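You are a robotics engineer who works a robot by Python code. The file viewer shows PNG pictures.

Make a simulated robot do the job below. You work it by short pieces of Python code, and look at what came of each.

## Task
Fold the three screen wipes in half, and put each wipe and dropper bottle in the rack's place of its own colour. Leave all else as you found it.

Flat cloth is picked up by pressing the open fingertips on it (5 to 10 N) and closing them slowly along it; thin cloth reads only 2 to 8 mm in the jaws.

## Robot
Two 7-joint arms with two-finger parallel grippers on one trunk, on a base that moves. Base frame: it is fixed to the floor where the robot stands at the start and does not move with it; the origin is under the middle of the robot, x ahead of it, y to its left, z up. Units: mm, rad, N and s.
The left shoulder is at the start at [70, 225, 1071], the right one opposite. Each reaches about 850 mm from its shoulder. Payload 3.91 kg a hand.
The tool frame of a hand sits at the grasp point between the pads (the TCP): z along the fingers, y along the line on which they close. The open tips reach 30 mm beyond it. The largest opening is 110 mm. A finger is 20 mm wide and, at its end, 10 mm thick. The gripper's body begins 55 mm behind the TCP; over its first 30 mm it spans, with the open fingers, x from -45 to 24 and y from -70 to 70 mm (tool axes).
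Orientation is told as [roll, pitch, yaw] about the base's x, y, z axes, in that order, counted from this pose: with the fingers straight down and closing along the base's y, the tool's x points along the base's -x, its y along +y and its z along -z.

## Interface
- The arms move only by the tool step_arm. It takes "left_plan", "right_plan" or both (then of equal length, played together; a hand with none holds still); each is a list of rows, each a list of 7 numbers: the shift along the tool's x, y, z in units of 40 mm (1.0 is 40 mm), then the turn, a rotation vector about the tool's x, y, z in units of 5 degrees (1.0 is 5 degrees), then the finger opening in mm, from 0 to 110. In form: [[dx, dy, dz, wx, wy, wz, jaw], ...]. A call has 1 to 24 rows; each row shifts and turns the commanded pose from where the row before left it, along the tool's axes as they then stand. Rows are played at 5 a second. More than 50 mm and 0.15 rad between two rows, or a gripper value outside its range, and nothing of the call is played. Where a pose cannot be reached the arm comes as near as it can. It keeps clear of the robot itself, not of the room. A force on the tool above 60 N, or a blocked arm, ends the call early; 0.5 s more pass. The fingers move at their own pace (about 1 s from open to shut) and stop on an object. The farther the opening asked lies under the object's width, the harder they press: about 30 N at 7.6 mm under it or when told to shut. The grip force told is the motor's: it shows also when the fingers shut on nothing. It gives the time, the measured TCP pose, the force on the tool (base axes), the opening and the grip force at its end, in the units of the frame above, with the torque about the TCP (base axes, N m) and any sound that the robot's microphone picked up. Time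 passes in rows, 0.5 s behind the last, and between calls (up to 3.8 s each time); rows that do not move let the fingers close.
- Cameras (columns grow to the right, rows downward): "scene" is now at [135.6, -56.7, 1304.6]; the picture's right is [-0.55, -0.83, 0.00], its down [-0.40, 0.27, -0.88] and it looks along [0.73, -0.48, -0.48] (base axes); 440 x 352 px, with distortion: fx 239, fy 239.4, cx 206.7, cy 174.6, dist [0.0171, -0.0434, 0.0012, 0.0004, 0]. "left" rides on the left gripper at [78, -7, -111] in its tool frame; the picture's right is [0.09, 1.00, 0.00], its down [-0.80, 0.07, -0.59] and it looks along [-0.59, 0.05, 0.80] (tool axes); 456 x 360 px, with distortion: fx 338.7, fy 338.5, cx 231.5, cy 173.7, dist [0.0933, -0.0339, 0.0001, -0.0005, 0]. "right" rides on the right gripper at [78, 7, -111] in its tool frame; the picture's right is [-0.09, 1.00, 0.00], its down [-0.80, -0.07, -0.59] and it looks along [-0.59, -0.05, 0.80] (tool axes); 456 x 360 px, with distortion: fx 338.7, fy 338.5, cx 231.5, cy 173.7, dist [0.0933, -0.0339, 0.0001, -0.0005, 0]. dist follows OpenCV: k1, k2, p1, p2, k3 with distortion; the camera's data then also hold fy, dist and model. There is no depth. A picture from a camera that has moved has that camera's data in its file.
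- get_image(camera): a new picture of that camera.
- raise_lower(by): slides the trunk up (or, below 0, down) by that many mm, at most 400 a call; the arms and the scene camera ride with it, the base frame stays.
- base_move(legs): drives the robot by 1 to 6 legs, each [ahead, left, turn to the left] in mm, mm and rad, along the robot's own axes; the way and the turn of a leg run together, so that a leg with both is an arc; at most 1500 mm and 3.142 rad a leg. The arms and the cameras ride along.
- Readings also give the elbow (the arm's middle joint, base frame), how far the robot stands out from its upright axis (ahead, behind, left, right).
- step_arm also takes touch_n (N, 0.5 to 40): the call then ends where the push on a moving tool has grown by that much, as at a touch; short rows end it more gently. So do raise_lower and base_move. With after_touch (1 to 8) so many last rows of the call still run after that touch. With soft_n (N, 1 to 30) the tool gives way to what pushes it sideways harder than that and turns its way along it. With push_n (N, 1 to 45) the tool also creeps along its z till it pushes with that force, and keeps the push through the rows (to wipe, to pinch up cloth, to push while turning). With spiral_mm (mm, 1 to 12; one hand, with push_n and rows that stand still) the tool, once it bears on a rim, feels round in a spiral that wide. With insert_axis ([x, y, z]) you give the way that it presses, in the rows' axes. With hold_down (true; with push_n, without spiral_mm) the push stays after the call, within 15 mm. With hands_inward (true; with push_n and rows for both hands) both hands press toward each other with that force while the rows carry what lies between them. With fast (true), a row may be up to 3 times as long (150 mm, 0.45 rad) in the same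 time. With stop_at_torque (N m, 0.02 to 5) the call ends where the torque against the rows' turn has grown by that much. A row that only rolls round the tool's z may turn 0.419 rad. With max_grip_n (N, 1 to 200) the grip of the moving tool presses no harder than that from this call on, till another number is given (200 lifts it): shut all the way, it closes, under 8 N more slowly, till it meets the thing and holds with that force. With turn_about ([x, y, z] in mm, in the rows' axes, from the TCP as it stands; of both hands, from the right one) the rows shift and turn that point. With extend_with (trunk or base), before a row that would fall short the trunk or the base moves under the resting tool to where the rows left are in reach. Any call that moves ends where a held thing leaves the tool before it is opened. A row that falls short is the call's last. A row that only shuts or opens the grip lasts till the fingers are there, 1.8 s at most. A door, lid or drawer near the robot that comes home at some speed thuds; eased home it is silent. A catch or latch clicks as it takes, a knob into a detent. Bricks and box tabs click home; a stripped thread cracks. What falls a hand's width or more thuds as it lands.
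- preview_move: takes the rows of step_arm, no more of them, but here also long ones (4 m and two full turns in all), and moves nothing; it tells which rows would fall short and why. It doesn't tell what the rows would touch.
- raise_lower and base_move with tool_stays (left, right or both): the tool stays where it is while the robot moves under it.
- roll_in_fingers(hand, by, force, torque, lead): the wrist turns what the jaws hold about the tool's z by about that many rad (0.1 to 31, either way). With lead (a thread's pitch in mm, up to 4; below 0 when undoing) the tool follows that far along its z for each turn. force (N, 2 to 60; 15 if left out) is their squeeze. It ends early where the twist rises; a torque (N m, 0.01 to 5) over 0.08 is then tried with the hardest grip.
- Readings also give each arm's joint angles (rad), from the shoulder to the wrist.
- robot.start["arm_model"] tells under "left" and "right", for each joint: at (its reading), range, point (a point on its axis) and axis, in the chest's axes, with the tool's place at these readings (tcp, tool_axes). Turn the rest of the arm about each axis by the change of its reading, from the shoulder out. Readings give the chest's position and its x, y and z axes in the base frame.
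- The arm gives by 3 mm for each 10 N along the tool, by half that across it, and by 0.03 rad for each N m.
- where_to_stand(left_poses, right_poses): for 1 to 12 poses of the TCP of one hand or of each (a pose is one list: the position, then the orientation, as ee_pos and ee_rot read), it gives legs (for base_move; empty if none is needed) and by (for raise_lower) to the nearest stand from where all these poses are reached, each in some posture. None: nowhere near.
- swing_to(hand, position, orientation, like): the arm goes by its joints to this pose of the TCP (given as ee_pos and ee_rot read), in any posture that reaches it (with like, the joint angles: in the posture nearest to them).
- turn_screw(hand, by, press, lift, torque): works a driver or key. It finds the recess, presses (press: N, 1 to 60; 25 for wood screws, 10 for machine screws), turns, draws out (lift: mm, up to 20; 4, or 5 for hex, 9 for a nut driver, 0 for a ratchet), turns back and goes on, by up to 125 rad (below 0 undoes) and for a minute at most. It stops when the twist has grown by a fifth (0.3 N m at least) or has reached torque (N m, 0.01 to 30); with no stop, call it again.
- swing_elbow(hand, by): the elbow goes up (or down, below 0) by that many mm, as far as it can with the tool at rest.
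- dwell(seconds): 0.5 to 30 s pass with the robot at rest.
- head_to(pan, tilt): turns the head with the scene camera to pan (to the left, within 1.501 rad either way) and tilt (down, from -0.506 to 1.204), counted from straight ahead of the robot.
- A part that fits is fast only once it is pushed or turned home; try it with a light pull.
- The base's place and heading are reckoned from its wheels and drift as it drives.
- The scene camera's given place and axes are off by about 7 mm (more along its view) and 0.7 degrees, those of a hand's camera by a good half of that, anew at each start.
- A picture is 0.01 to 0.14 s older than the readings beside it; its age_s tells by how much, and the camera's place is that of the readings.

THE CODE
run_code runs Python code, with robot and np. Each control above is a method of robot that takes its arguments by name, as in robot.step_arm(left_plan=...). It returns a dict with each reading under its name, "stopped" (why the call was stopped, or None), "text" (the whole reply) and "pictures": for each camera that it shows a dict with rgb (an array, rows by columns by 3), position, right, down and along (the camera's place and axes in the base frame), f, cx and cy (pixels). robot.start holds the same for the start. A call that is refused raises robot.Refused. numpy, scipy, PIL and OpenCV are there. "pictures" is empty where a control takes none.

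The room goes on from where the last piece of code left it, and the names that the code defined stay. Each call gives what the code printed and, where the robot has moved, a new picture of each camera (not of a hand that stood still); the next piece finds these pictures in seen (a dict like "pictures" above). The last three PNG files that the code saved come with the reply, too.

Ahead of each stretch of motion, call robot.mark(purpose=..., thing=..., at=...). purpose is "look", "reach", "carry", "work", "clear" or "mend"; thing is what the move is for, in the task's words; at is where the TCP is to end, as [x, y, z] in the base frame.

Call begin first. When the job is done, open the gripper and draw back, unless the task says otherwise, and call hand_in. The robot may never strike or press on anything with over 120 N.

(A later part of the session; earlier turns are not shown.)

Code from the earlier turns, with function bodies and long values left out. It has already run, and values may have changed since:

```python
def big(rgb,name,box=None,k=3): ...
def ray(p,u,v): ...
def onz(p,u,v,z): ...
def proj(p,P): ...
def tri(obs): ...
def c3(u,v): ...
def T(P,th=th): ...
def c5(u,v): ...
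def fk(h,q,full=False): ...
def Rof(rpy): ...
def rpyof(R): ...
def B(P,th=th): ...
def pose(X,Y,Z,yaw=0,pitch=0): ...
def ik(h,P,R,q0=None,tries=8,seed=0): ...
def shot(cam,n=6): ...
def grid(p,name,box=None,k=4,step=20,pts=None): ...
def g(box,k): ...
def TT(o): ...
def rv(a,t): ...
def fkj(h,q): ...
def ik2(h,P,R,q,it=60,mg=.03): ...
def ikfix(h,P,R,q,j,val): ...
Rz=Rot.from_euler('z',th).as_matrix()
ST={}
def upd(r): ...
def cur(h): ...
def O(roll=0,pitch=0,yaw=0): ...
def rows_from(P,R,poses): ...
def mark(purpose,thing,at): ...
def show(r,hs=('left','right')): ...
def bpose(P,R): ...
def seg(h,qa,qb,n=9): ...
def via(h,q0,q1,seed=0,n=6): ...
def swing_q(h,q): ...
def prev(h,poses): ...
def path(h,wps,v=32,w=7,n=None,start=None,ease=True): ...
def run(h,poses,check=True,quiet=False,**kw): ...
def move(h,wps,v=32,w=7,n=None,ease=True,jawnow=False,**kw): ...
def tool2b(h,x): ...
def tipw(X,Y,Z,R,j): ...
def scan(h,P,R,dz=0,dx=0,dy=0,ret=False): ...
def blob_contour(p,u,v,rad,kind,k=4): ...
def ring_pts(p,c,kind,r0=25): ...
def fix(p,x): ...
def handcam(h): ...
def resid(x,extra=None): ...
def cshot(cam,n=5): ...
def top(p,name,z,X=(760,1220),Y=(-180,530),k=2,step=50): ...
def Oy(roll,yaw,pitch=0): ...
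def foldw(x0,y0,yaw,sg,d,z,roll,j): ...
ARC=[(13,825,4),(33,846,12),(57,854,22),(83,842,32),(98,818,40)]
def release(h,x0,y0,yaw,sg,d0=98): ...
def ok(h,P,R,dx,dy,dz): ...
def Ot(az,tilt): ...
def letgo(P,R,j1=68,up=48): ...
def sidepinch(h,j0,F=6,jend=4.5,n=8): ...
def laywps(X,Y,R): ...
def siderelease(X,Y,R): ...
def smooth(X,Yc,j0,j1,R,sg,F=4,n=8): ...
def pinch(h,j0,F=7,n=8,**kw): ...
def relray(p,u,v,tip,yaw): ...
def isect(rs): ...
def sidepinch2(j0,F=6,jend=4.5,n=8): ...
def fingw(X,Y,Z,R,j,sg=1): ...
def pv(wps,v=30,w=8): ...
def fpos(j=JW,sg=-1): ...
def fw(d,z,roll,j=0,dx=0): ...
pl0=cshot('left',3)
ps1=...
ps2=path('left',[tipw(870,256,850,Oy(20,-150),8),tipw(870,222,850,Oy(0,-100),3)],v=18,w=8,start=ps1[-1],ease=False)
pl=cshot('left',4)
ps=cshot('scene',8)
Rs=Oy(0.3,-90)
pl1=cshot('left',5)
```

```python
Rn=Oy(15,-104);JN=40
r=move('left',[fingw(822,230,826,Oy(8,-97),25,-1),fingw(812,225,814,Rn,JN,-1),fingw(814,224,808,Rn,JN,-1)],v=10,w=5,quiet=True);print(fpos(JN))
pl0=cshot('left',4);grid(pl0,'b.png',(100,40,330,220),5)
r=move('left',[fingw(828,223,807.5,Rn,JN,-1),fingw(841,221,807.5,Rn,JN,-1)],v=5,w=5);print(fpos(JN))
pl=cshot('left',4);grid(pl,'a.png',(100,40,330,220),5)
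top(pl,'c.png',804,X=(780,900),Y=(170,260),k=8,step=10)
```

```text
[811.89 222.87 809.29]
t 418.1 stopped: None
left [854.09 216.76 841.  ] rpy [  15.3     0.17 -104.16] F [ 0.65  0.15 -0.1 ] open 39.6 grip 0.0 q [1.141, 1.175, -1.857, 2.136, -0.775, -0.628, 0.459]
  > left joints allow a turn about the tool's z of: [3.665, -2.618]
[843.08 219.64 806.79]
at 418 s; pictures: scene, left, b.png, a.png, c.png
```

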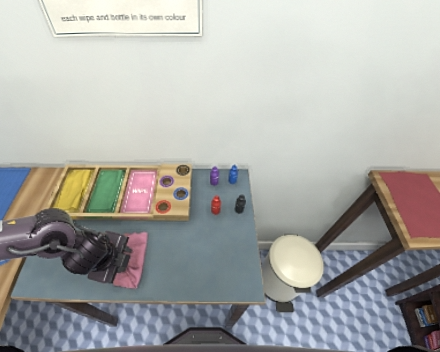

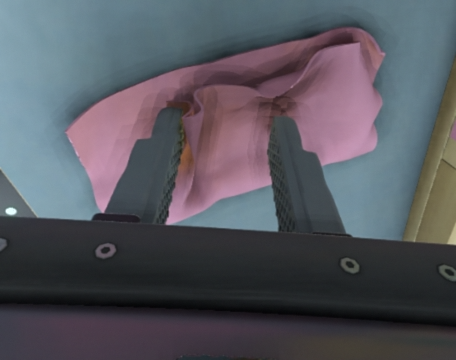

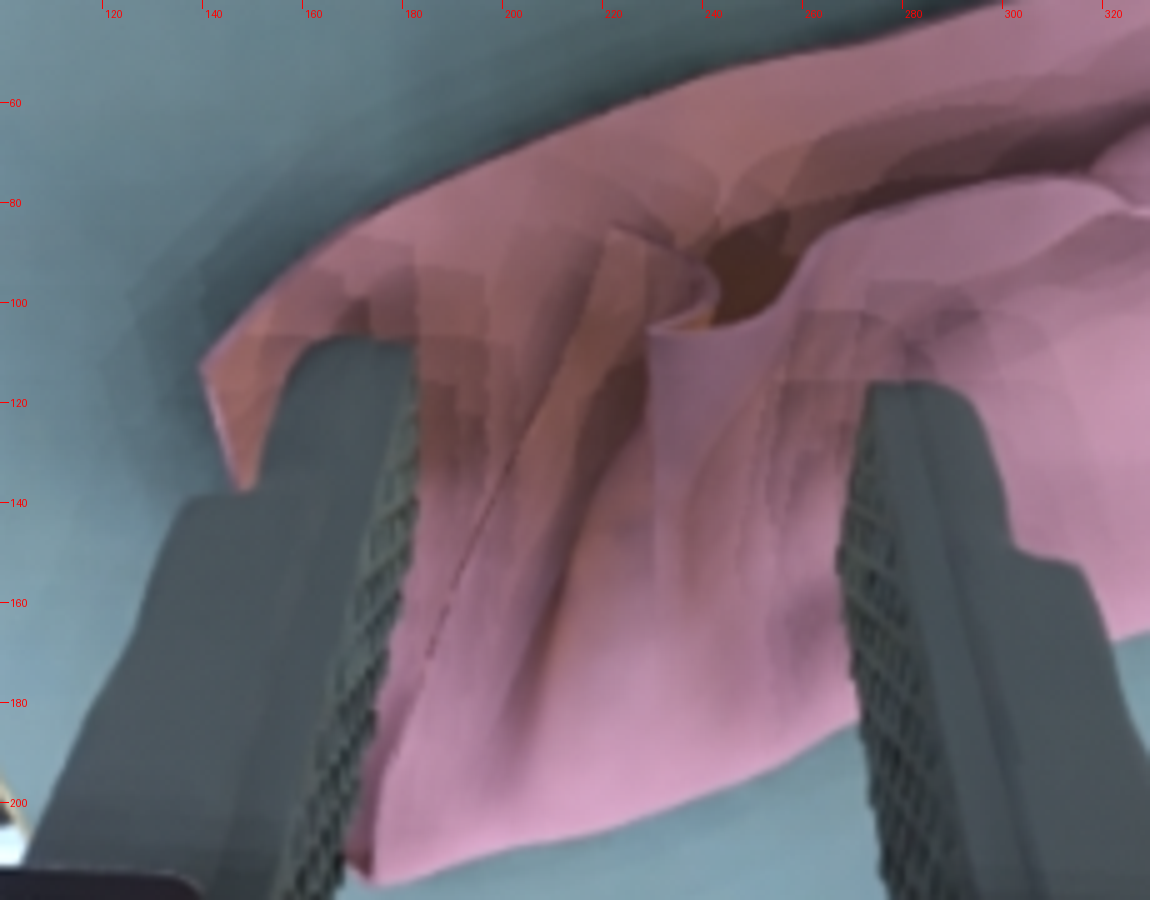

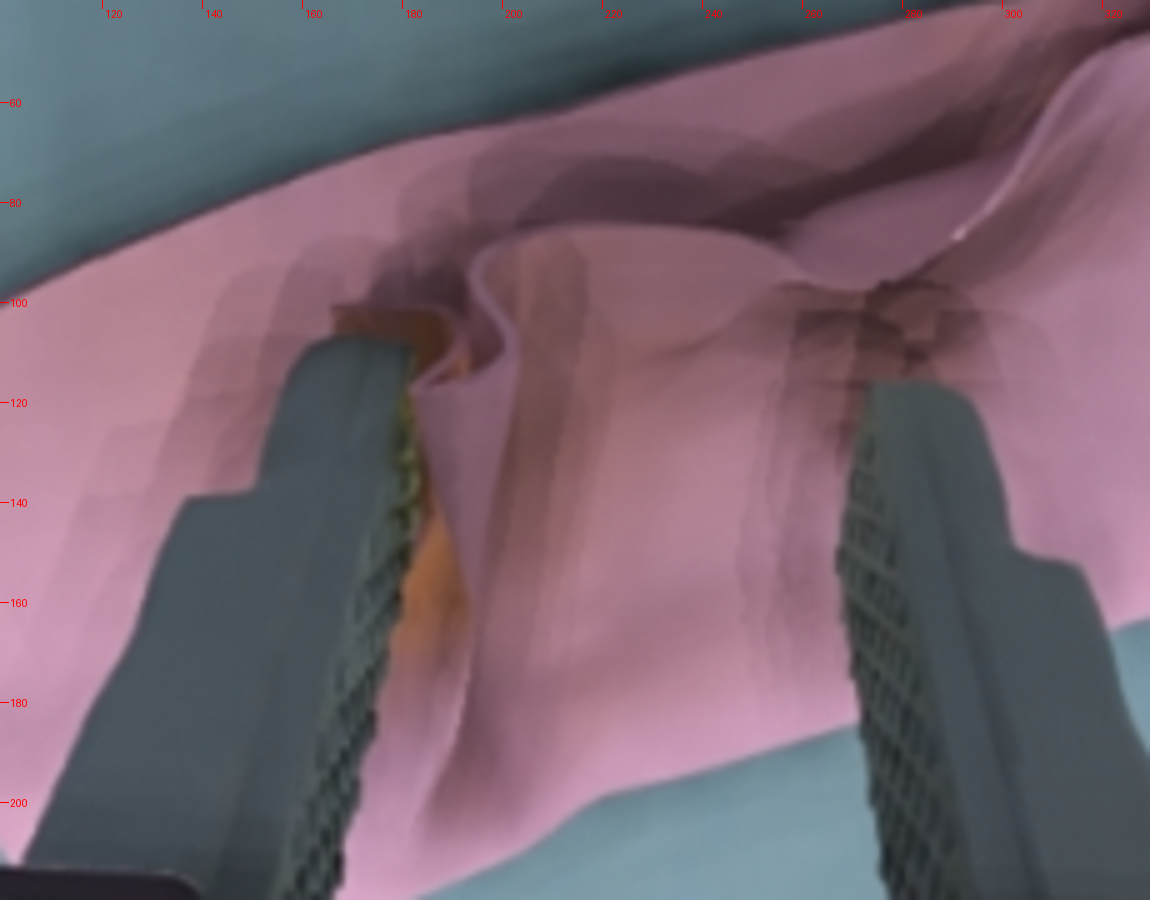

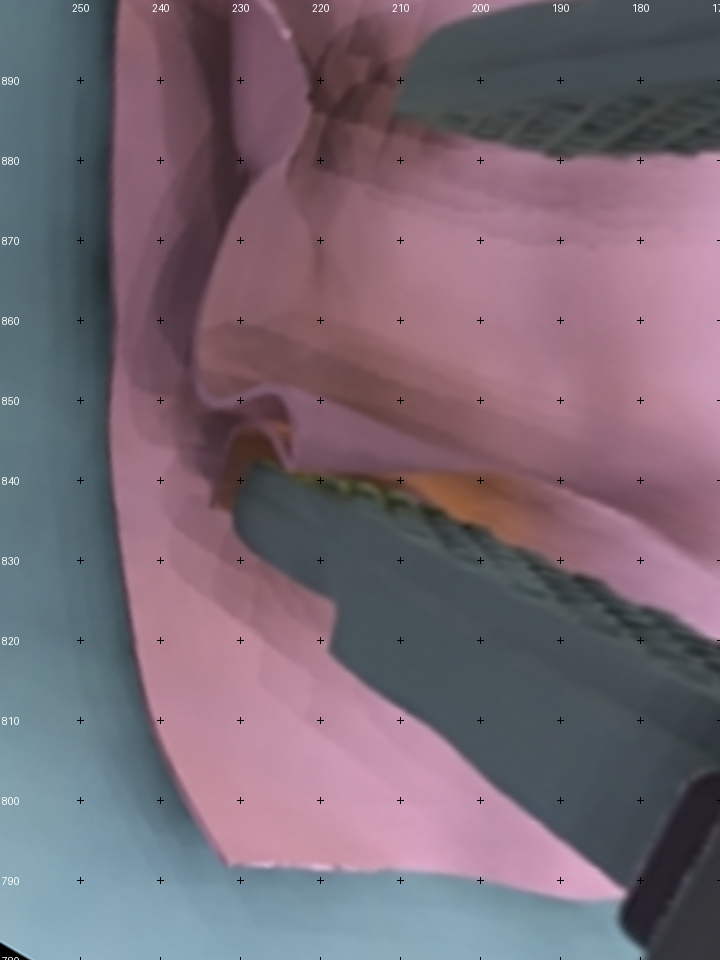

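```python
r=move('left',[fingw(843,220,800,Rn,JN,-1)],v=4,ease=False,touch_n=1.5);f0=fpos(JN);print(f0)
z0=f0[2]
pp=path('left',[fingw(825,226,z0,Oy(15,-92),JN,-1),fingw(807,229,z0,Oy(15,-80),JN,-1)],v=4.5,w=3)
r=run('left',pp,push_n=2.0);print(fpos(JN))
pl=cshot('left',4);grid(pl,'a.png',(0,0,456,360),3)
top(pl,'c.png',804,X=(770,970),Y=(130,280),k=5,step=20)
```

```text
t 419.2 stopped: stopped in row 2 (left hand): the force on the tool changed by as much as was asked; the commanded pose now lies on the row's line, as far along as the tool got
left [853.23 218.76 837.7 ] rpy [  15.13    0.11 -104.16] F [0.65 0.15 1.3 ] open 39.6 grip 0.1 q [1.134, 1.175, -1.859, 2.129, -0.766, -0.63, 0.452]
  > left joints allow a turn about the tool's z of: [3.665, -2.618]
  > stopped in row 2 (left hand): the force on the tool changed by as much as was asked; the commanded pose now lies on the row's line, as far along as the tool got
[842.11 221.64 803.52]
t 421.7 stopped: None
left [820.97 229.26 836.4 ] rpy [ 15.36  -0.34 -80.04] F [ 3.96 -0.9   5.1 ] open 38.9 grip 0.0 q [1.049, 1.19, -1.824, 2.203, -0.841, -0.794, 0.93]
  > left joints allow a turn about the tool's z of: [4.189, -2.094]
[809.83 227.09 802.18]
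at 422 s; pictures: scene, left, a.png, c.png
```

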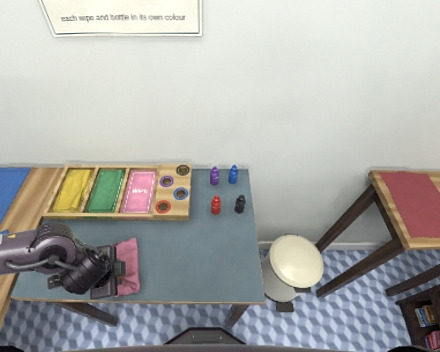

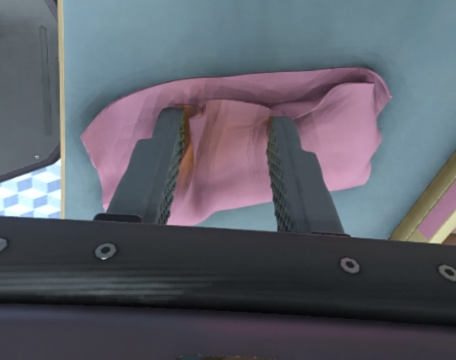

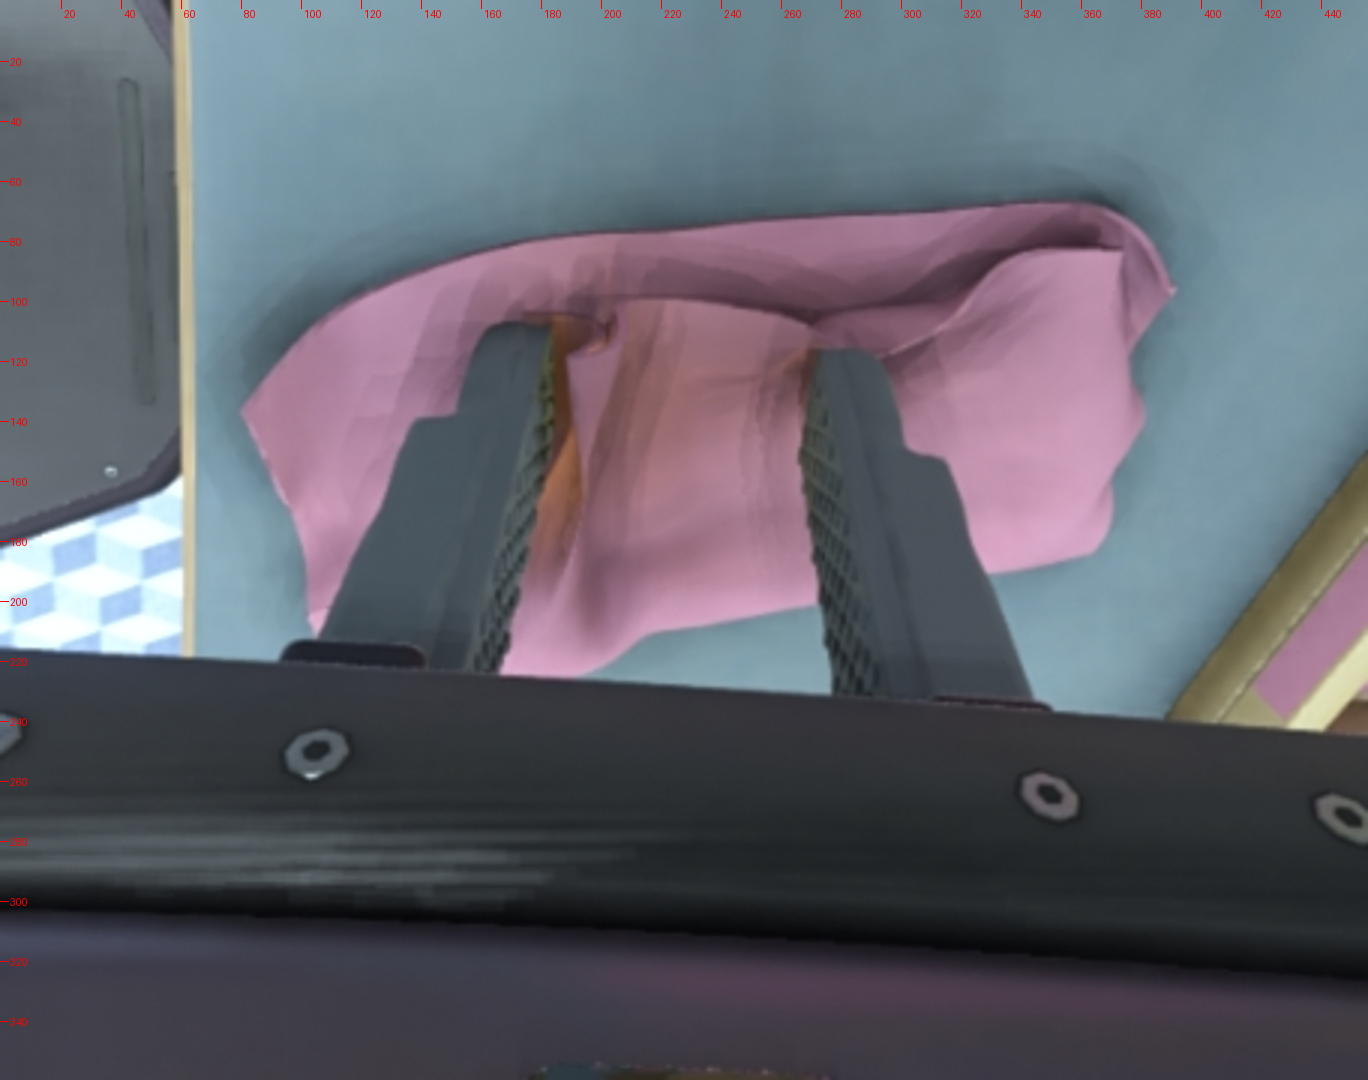

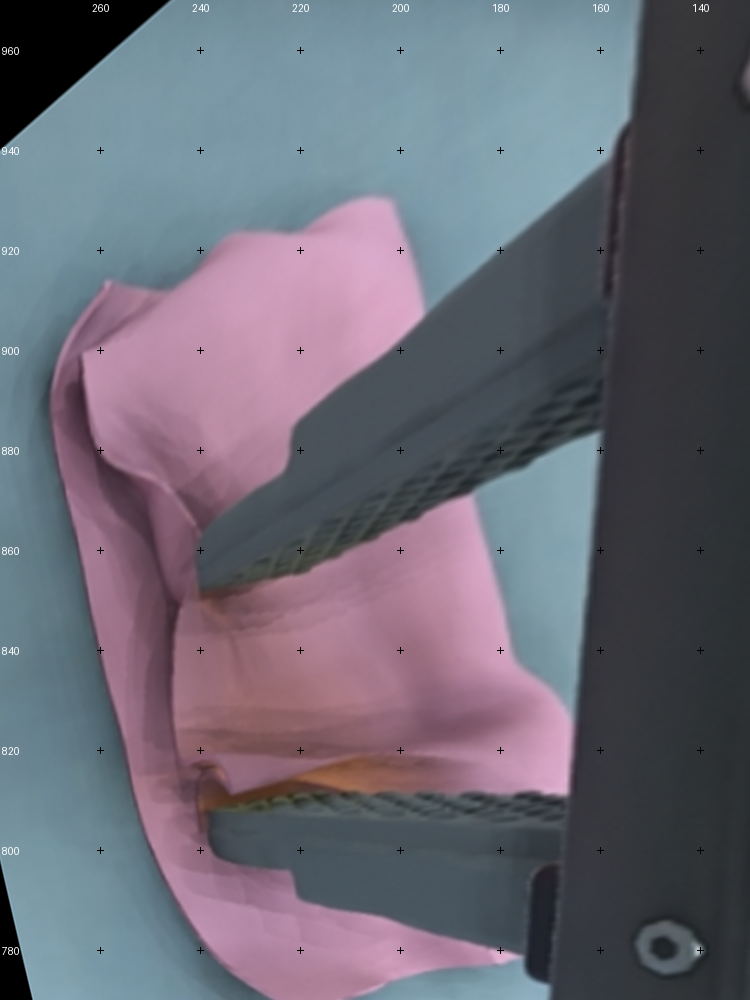

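```python
def cop(r):
    P,R=cur('left');F=R.T@(Rz.T@np.array(r['left_contact_force']));M=R.T@(Rz.T@np.array(r['left_ft_torque']))*1000
    return F.round(1),round((M[0]+30*F[1])/F[2],1)
f0=fpos(JN)
pp=path('left',[fingw(f0[0],f0[1],801.6,Oy(6,-80),38,-1),fingw(f0[0],f0[1],801.6,Oy(0,-80),36,-1)],v=5,w=3)
r=run('left',pp,quiet=True)
r=robot.step_arm(left_plan=[[0,0,0,0,0,0,36.]]*5,push_n=8);show(r,['left']);print(cop(r),r['left_ft_torque'])
pl=cshot('left',4);grid(pl,'a.png',(0,0,456,360),3)
```

```text
t 425.0 stopped: None
left [825.35 231.79 833.2 ] rpy [ -0.23   0.29 -79.7 ] F [-1.09  1.82  8.3 ] open 35.4 grip 0.0 q [1.103, 1.079, -1.742, 2.035, -1.127, -0.449, 1.054]
  > left joints allow a turn about the tool's z of: [4.189, -1.92]
(array([ 2. , -0.8, -8.3]), np.float64(21.7)) [0.02, -0.19, 0.04]
at 425 s; pictures: scene, left, a.png
```

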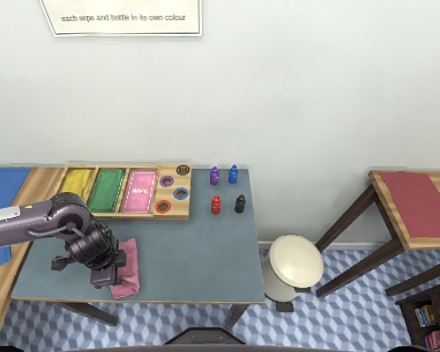

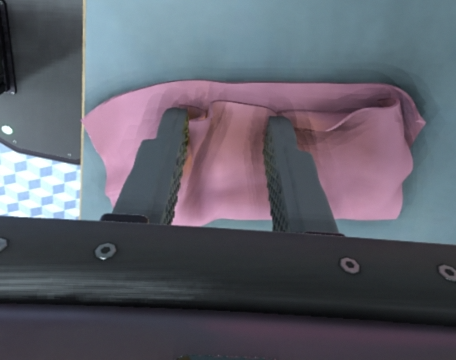

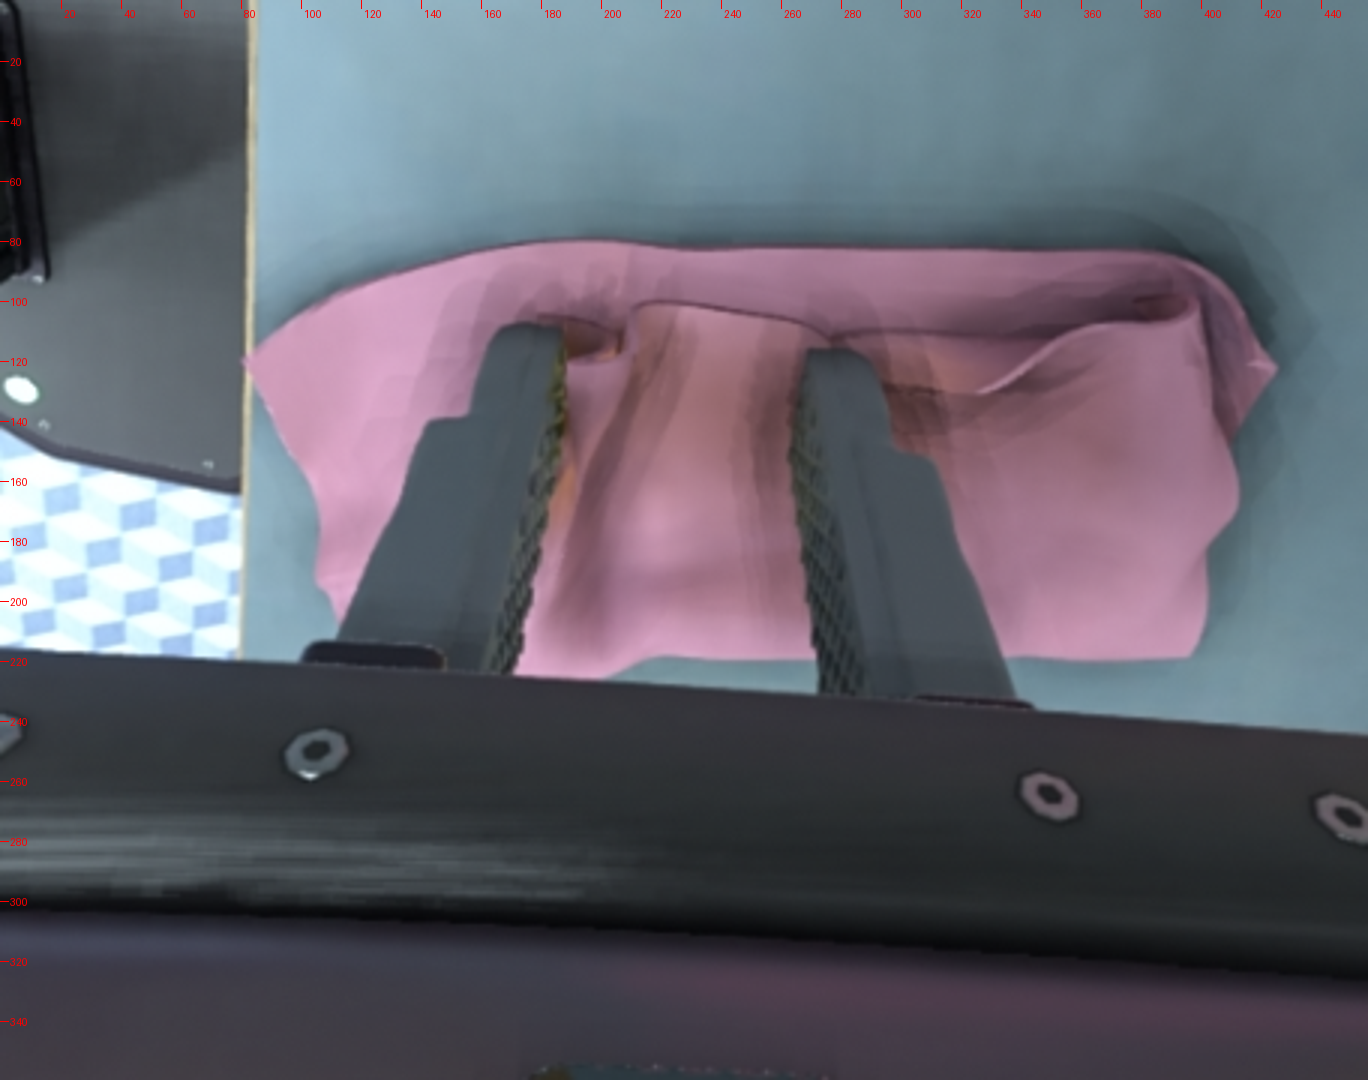

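```python
for i in range(5):
    r=robot.step_arm(left_plan=[[0,0,0,-0.8/5,0,0,36.]]+[[0,0,0,0,0,0,36.]]*3,push_n=8);show(r,['left']);c=cop(r);print(c)
    if c[1]<12:break
pl=cshot('left',4);grid(pl,'a.png',(130,60,330,180),6)
```

```text
t 426.0 stopped: None
left [825.13 231.74 833.  ] rpy [  0.34   0.34 -79.7 ] F [-0.69  0.21  7.7 ] open 35.4 grip 0.2 q [1.101, 1.082, -1.744, 2.042, -1.122, -0.463, 1.056]
  > left joints allow a turn about the tool's z of: [4.189, -1.92]
(array([ 0.4, -0.6, -7.7]), np.float64(14.3))
t 427.0 stopped: None
left [825.09 231.32 833.  ] rpy [  0.92   0.29 -79.76] F [-2.29  0.59  7.3 ] open 35.6 grip 0.0 q [1.098, 1.086, -1.745, 2.049, -1.115, -0.476, 1.054]
  > left joints allow a turn about the tool's z of: [4.189, -1.92]
(array([ 1. , -2. , -7.3]), np.float64(-3.5))
at 427 s; pictures: scene, a.png
```

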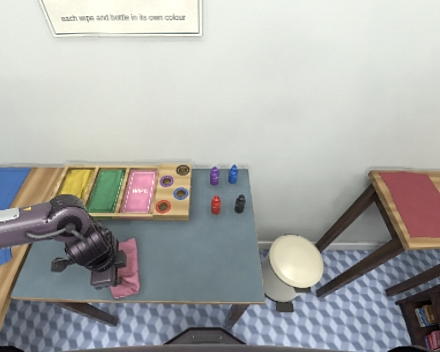

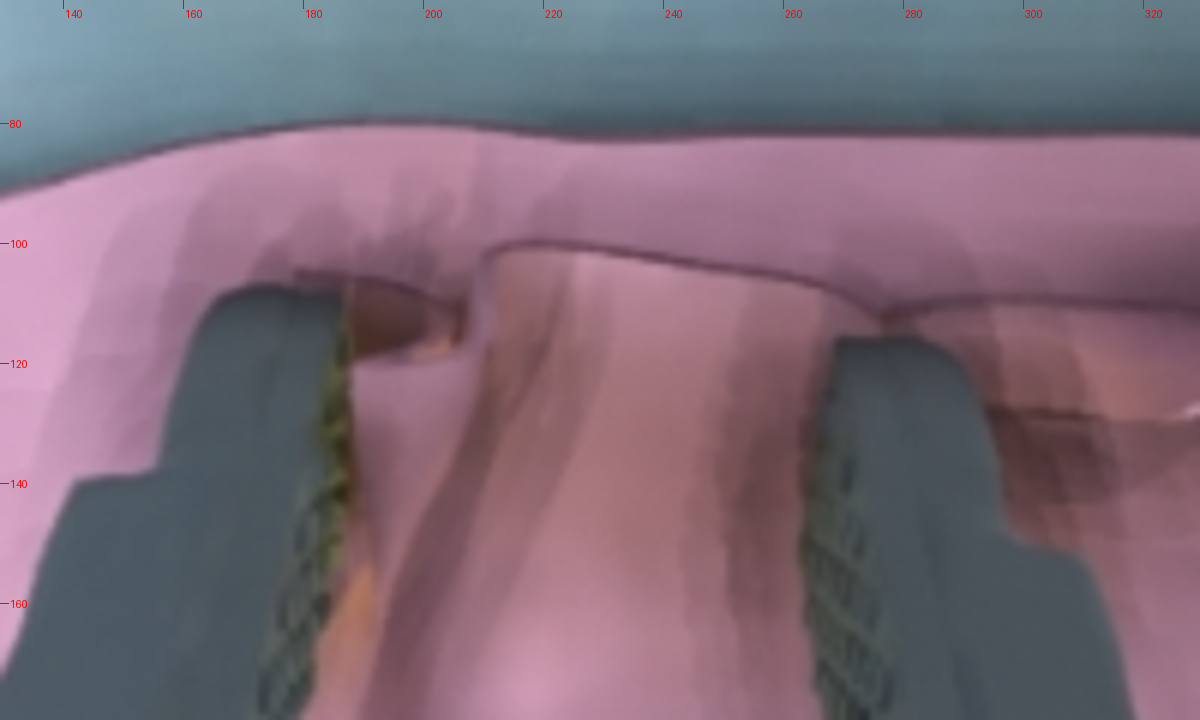

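```python
def stroke(j0,j1,sg,F,n,wx=0.):
    dy=-sg*(j1-j0)/2/n;js=list(np.linspace(j0,j1,n+1))[1:]
    rows=[[0,0,0,wx/5,0,0,float(js[0])]]+[[0,dy/40,0,0,0,0,float(j)] for j in js[1:]]+[[0,dy/40,0,0,0,0,float(j1)]]+[[0,0,0,0,0,0,float(j1)]]*2
    r=robot.step_arm(left_plan=rows,push_n=F);ST['left_jaw']=j1;show(r,['left']);print(cop(r));return r
r=stroke(36,56,1,7,5,wx=0.3)
pl=cshot('left',4);grid(pl,'a.png',(0,0,456,360),3)
```

```text
t 428.8 stopped: None
left [816.6  230.99 832.2 ] rpy [  0.86   0.23 -79.64] F [ 2.38 -0.39  5.5 ] open 55.2 grip 0.0 q [1.087, 1.096, -1.747, 2.073, -1.11, -0.492, 1.063]
  > left joints allow a turn about the tool's z of: [4.189, -1.92]
(array([-0.8,  2.4, -5.5]), np.float64(-11.3))
at 429 s; pictures: scene, left, a.png
```

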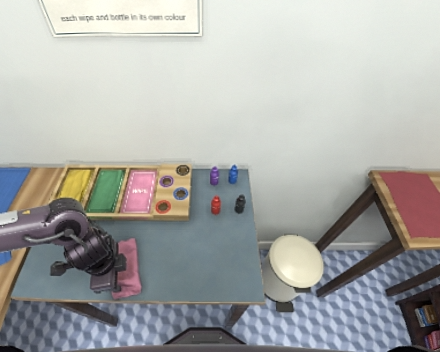

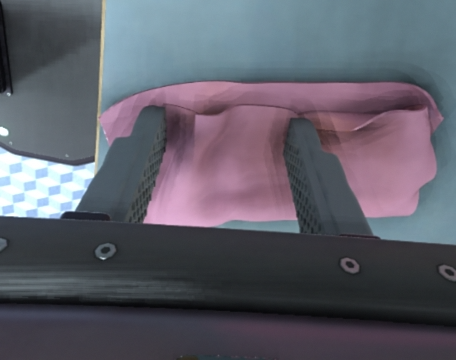

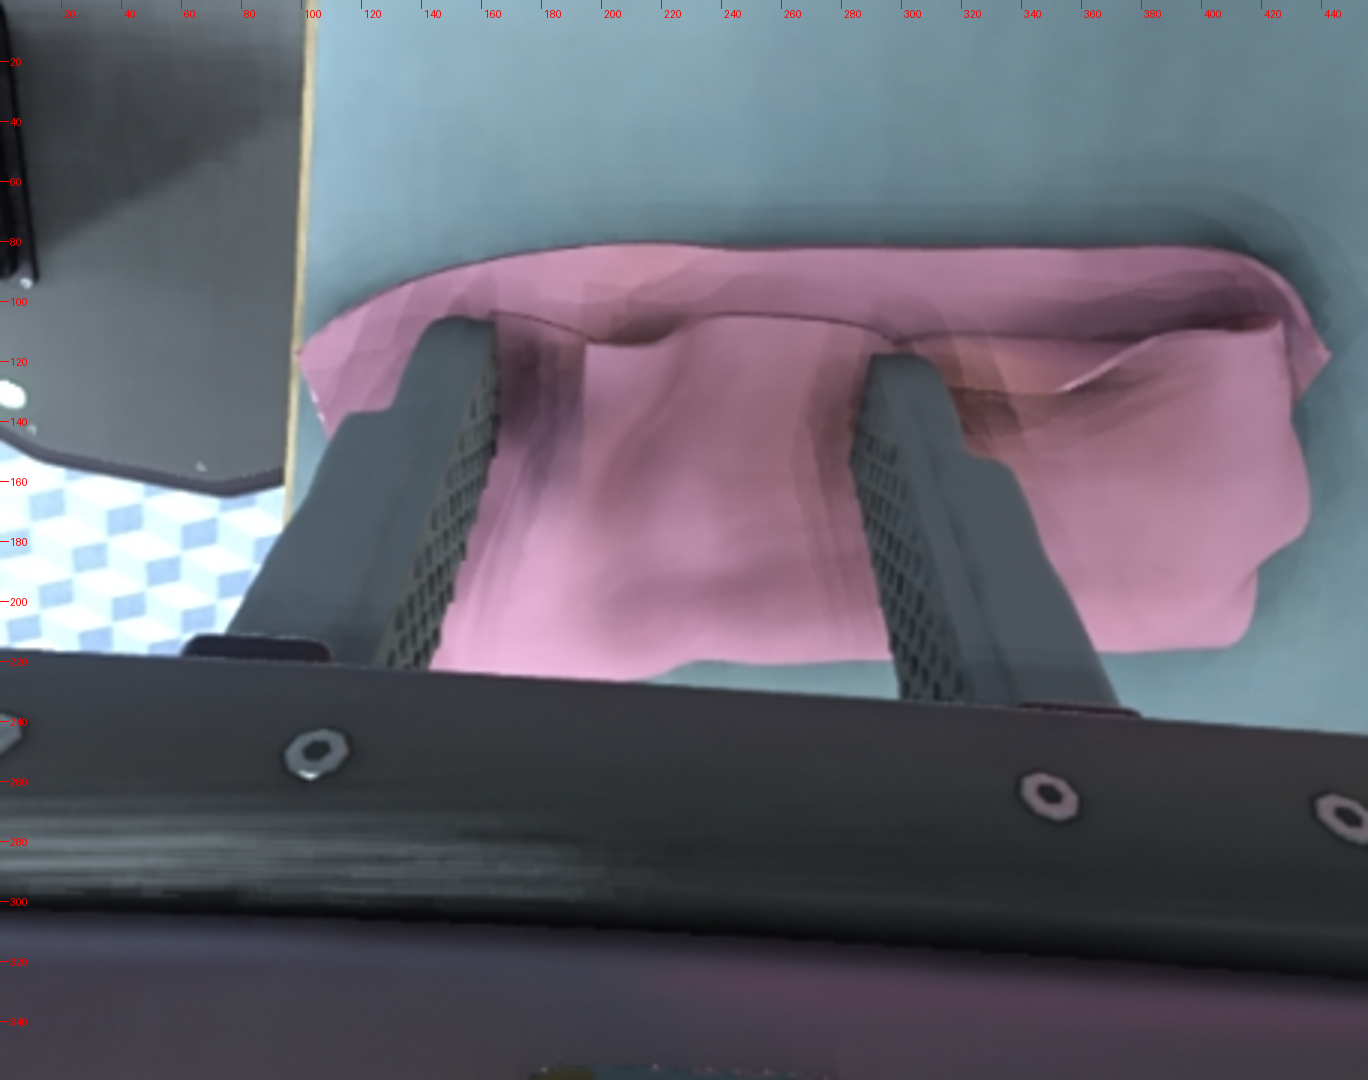

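```python
r=stroke(56,71,1,7,4,wx=0.5)
pl0=cshot('left',3);grid(pl0,'b.png',(0,0,456,360),2)
P,R=cur('left')
r=move('left',[tipw(P[0],P[1],820,Oy(0,-80),71),tipw(830,226,846,Oy(0,-78),45),tipw(845,222,850,Oy(0,-76),20)],v=12,w=6)
pl=cshot('left',4);ps=cshot('scene',8)
grid(pl,'a.png',(0,0,456,360),3)
top(pl,'c.png',803,X=(750,950),Y=(140,290),k=5,step=20)
```

```text
t 430.5 stopped: None
left [809.21 228.97 831.2 ] rpy [  0.69   0.11 -79.64] F [ 3.3  -1.05  9.4 ] open 69.9 grip 0.0 q [1.079, 1.103, -1.749, 2.091, -1.108, -0.499, 1.072]
  > left joints allow a turn about the tool's z of: [4.189, -1.92]
(array([-1.6,  3.2, -9.4]), np.float64(-19.5))
t 432.5 stopped: None
left [843.33 223.48 878.5 ] rpy [ -0.46  -0.06 -75.92] F [ 0.36 -0.61 -0.3 ] open 19.6 grip 0.1 q [1.176, 1.072, -1.649, 2.086, -1.283, -0.363, 1.213]
  > left joints allow a turn about the tool's z of: [4.189, -1.745]
at 433 s; pictures: scene, left, b.png, a.png, c.png
```

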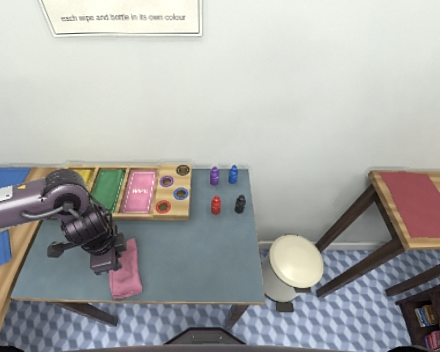

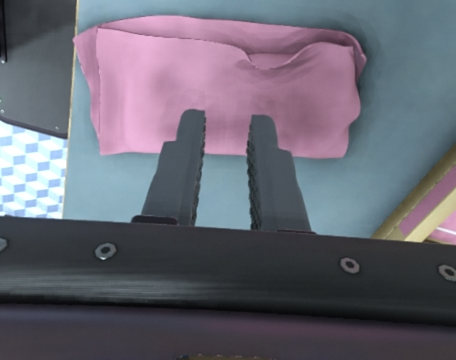

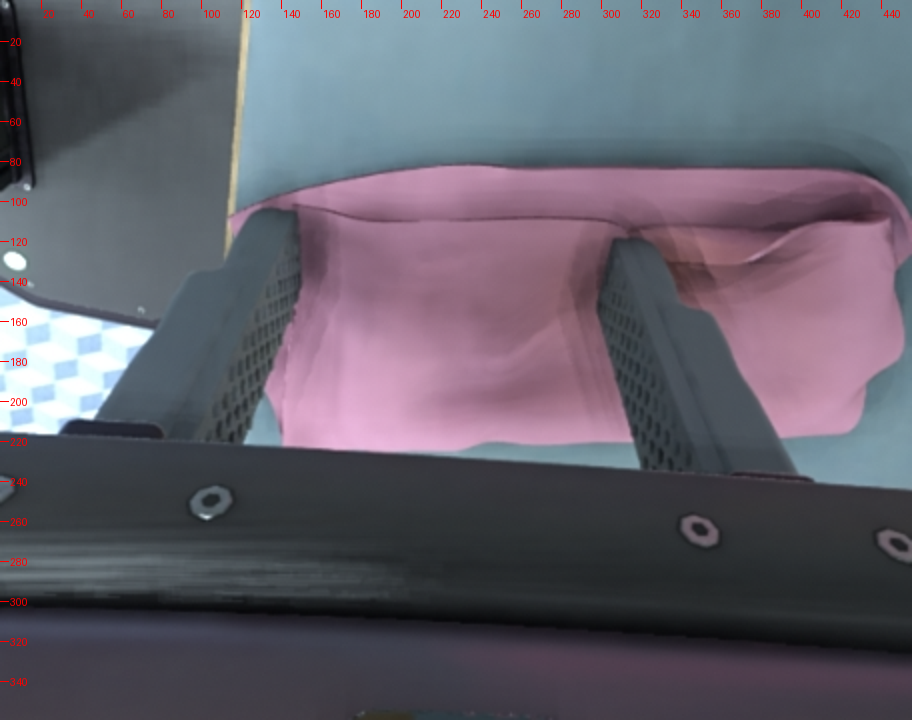

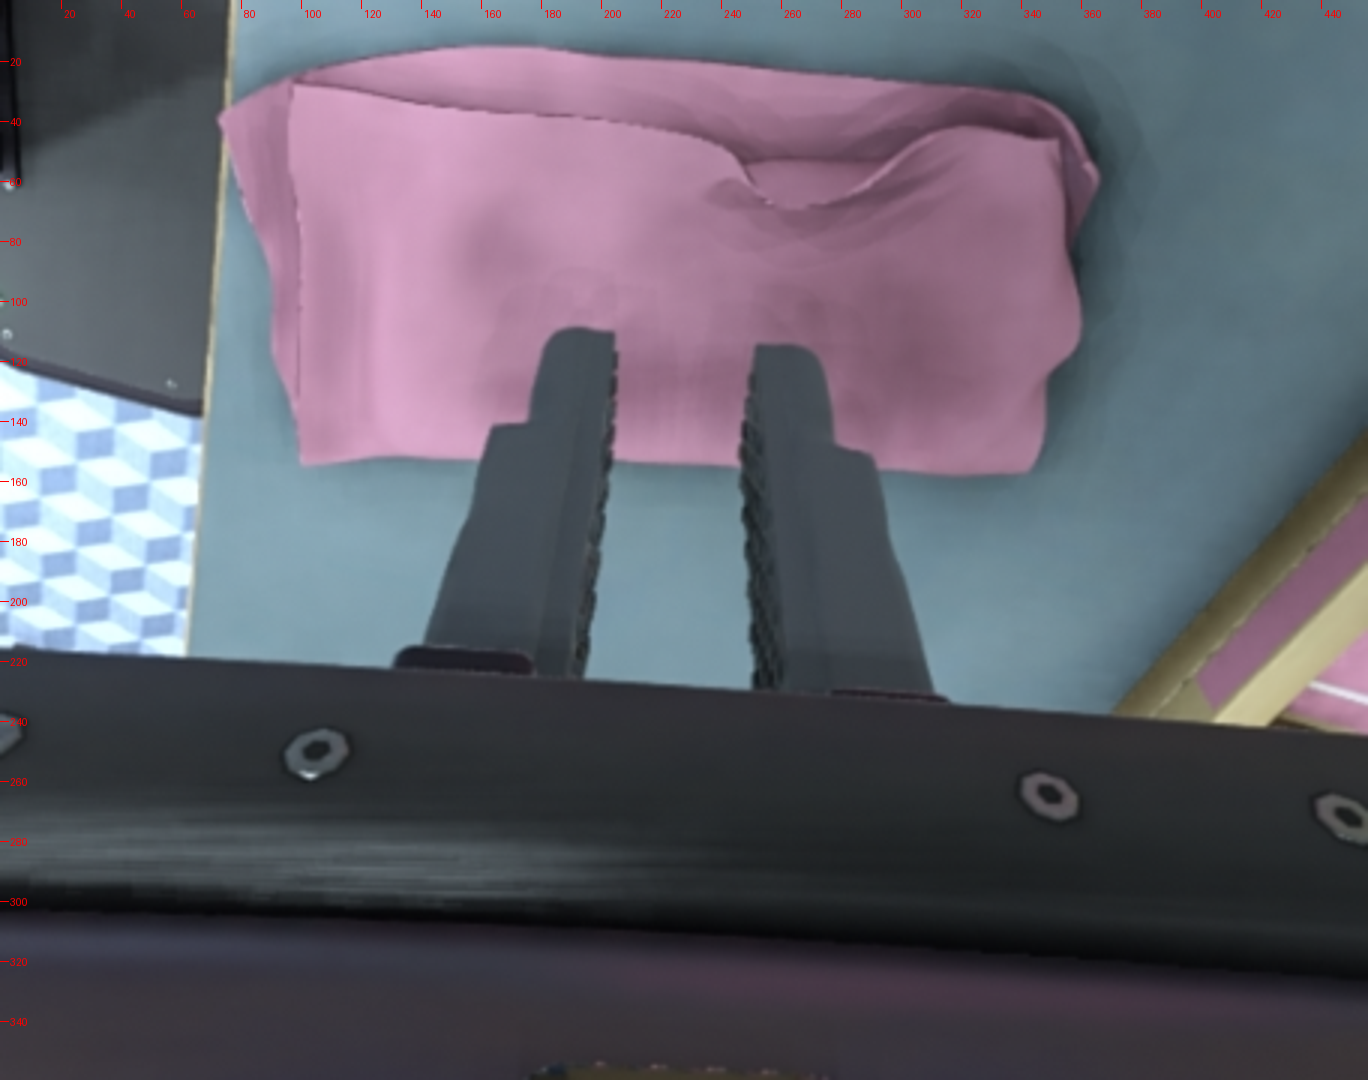

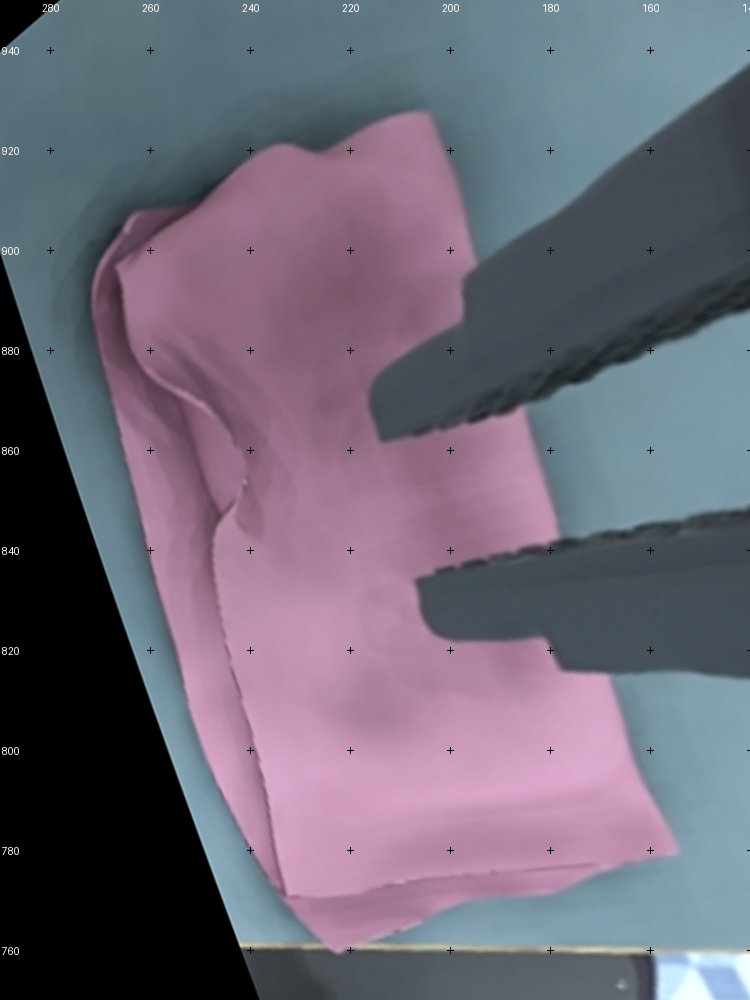

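```python
Re=Oy(2.5,-75)
mark('reach','pink wipe',(781,198,832))
r=move('left',[tipw(795,202,835,Re,28),tipw(782,198,820,Re,28),tipw(781,198,811,Re,28)],v=14,w=5,quiet=True)
P,R=cur('left');print(P+30*R[:,2])
pl=cshot('left',4);grid(pl,'a.png',(100,0,356,240),5);top(pl,'c.png',802,X=(740,840),Y=(140,250),k=8,step=10)
```

```text
[781.5  195.38 810.83]
at 435 s; pictures: scene, left, a.png, c.png
```

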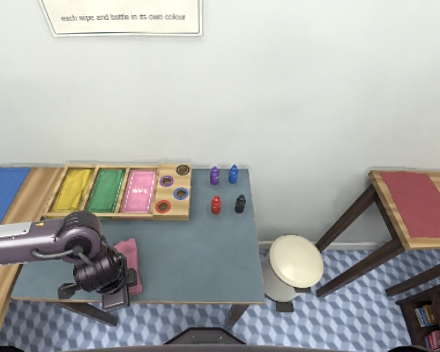

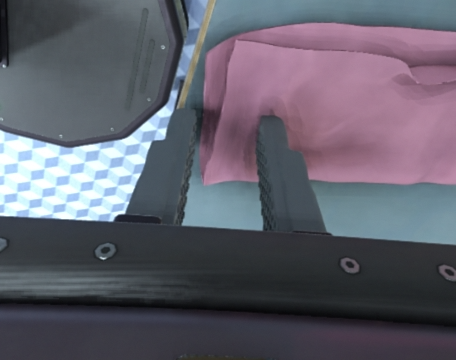

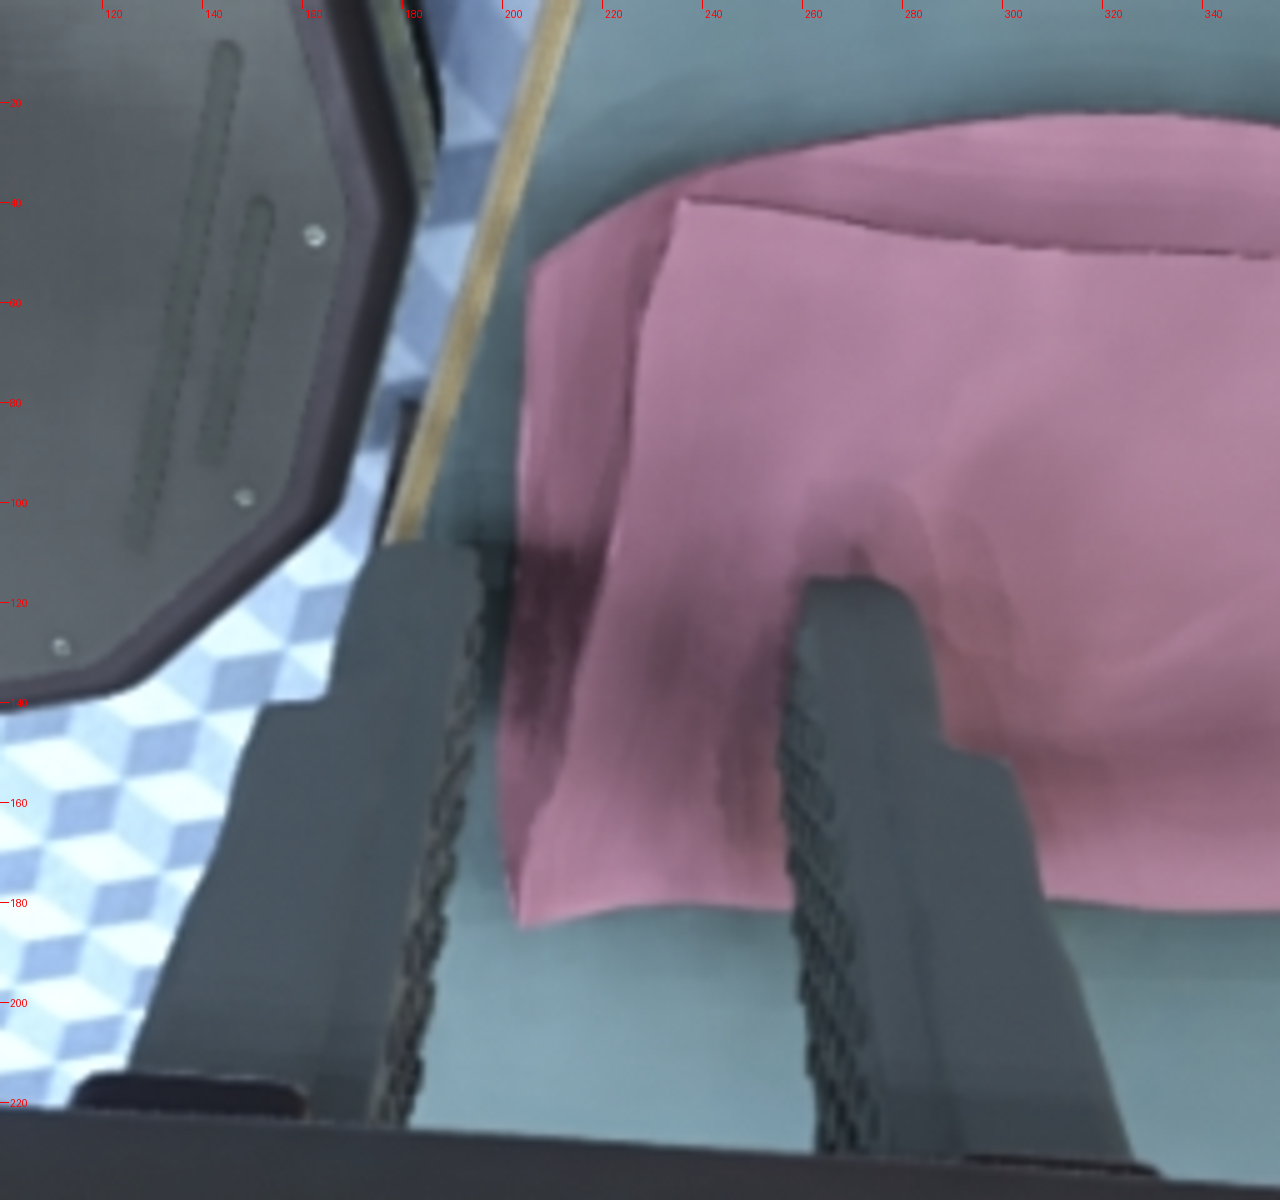

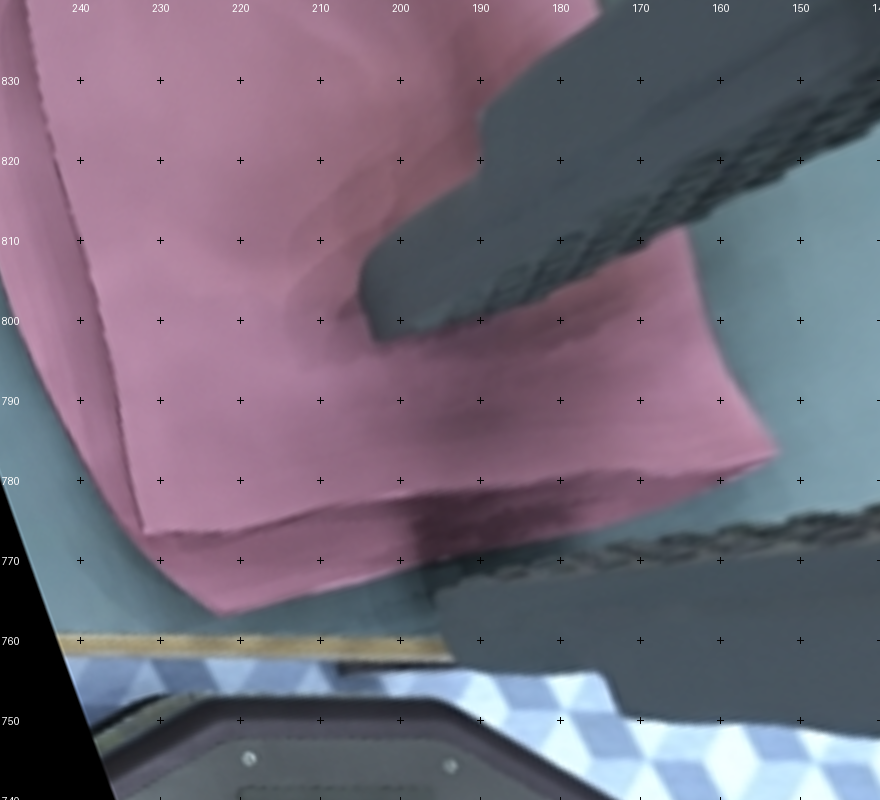

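```python
r=move('left',[tipw(781.7,197.5,799,Re,31)],v=5,ease=False,jawnow=True,touch_n=3)
r=sidepinch('left',31)
pl=cshot('left',4);grid(pl,'a.png',(0,0,456,360),3)
```

```text
t 436.4 stopped: stopped in row 3 (left hand): the force on the tool changed by as much as was asked; the commanded pose now lies on the row's line, as far along as the tool got
left [780.75 197.56 831.5 ] rpy [  2.86   0.17 -75.11] F [0.59 0.22 2.7 ] open 31.4 grip 0.2 q [1.038, 1.033, -1.775, 2.173, -1.122, -0.639, 1.29]
  > left joints allow a turn about the tool's z of: [4.538, -1.745]
  > stopped in row 3 (left hand): the force on the tool changed by as much as was asked; the commanded pose now lies on the row's line, as far along as the tool got
t 439.3 stopped: None
left [792.76 199.6  831.7 ] rpy [  2.64   0.17 -75.17] F [-2.35 -0.75  7.4 ] open 2.9 grip 20.0 q [1.049, 1.028, -1.759, 2.142, -1.129, -0.607, 1.265]
  > left joints allow a turn about the tool's z of: [4.363, -1.745]
at 439 s; pictures: scene, left, a.png
```

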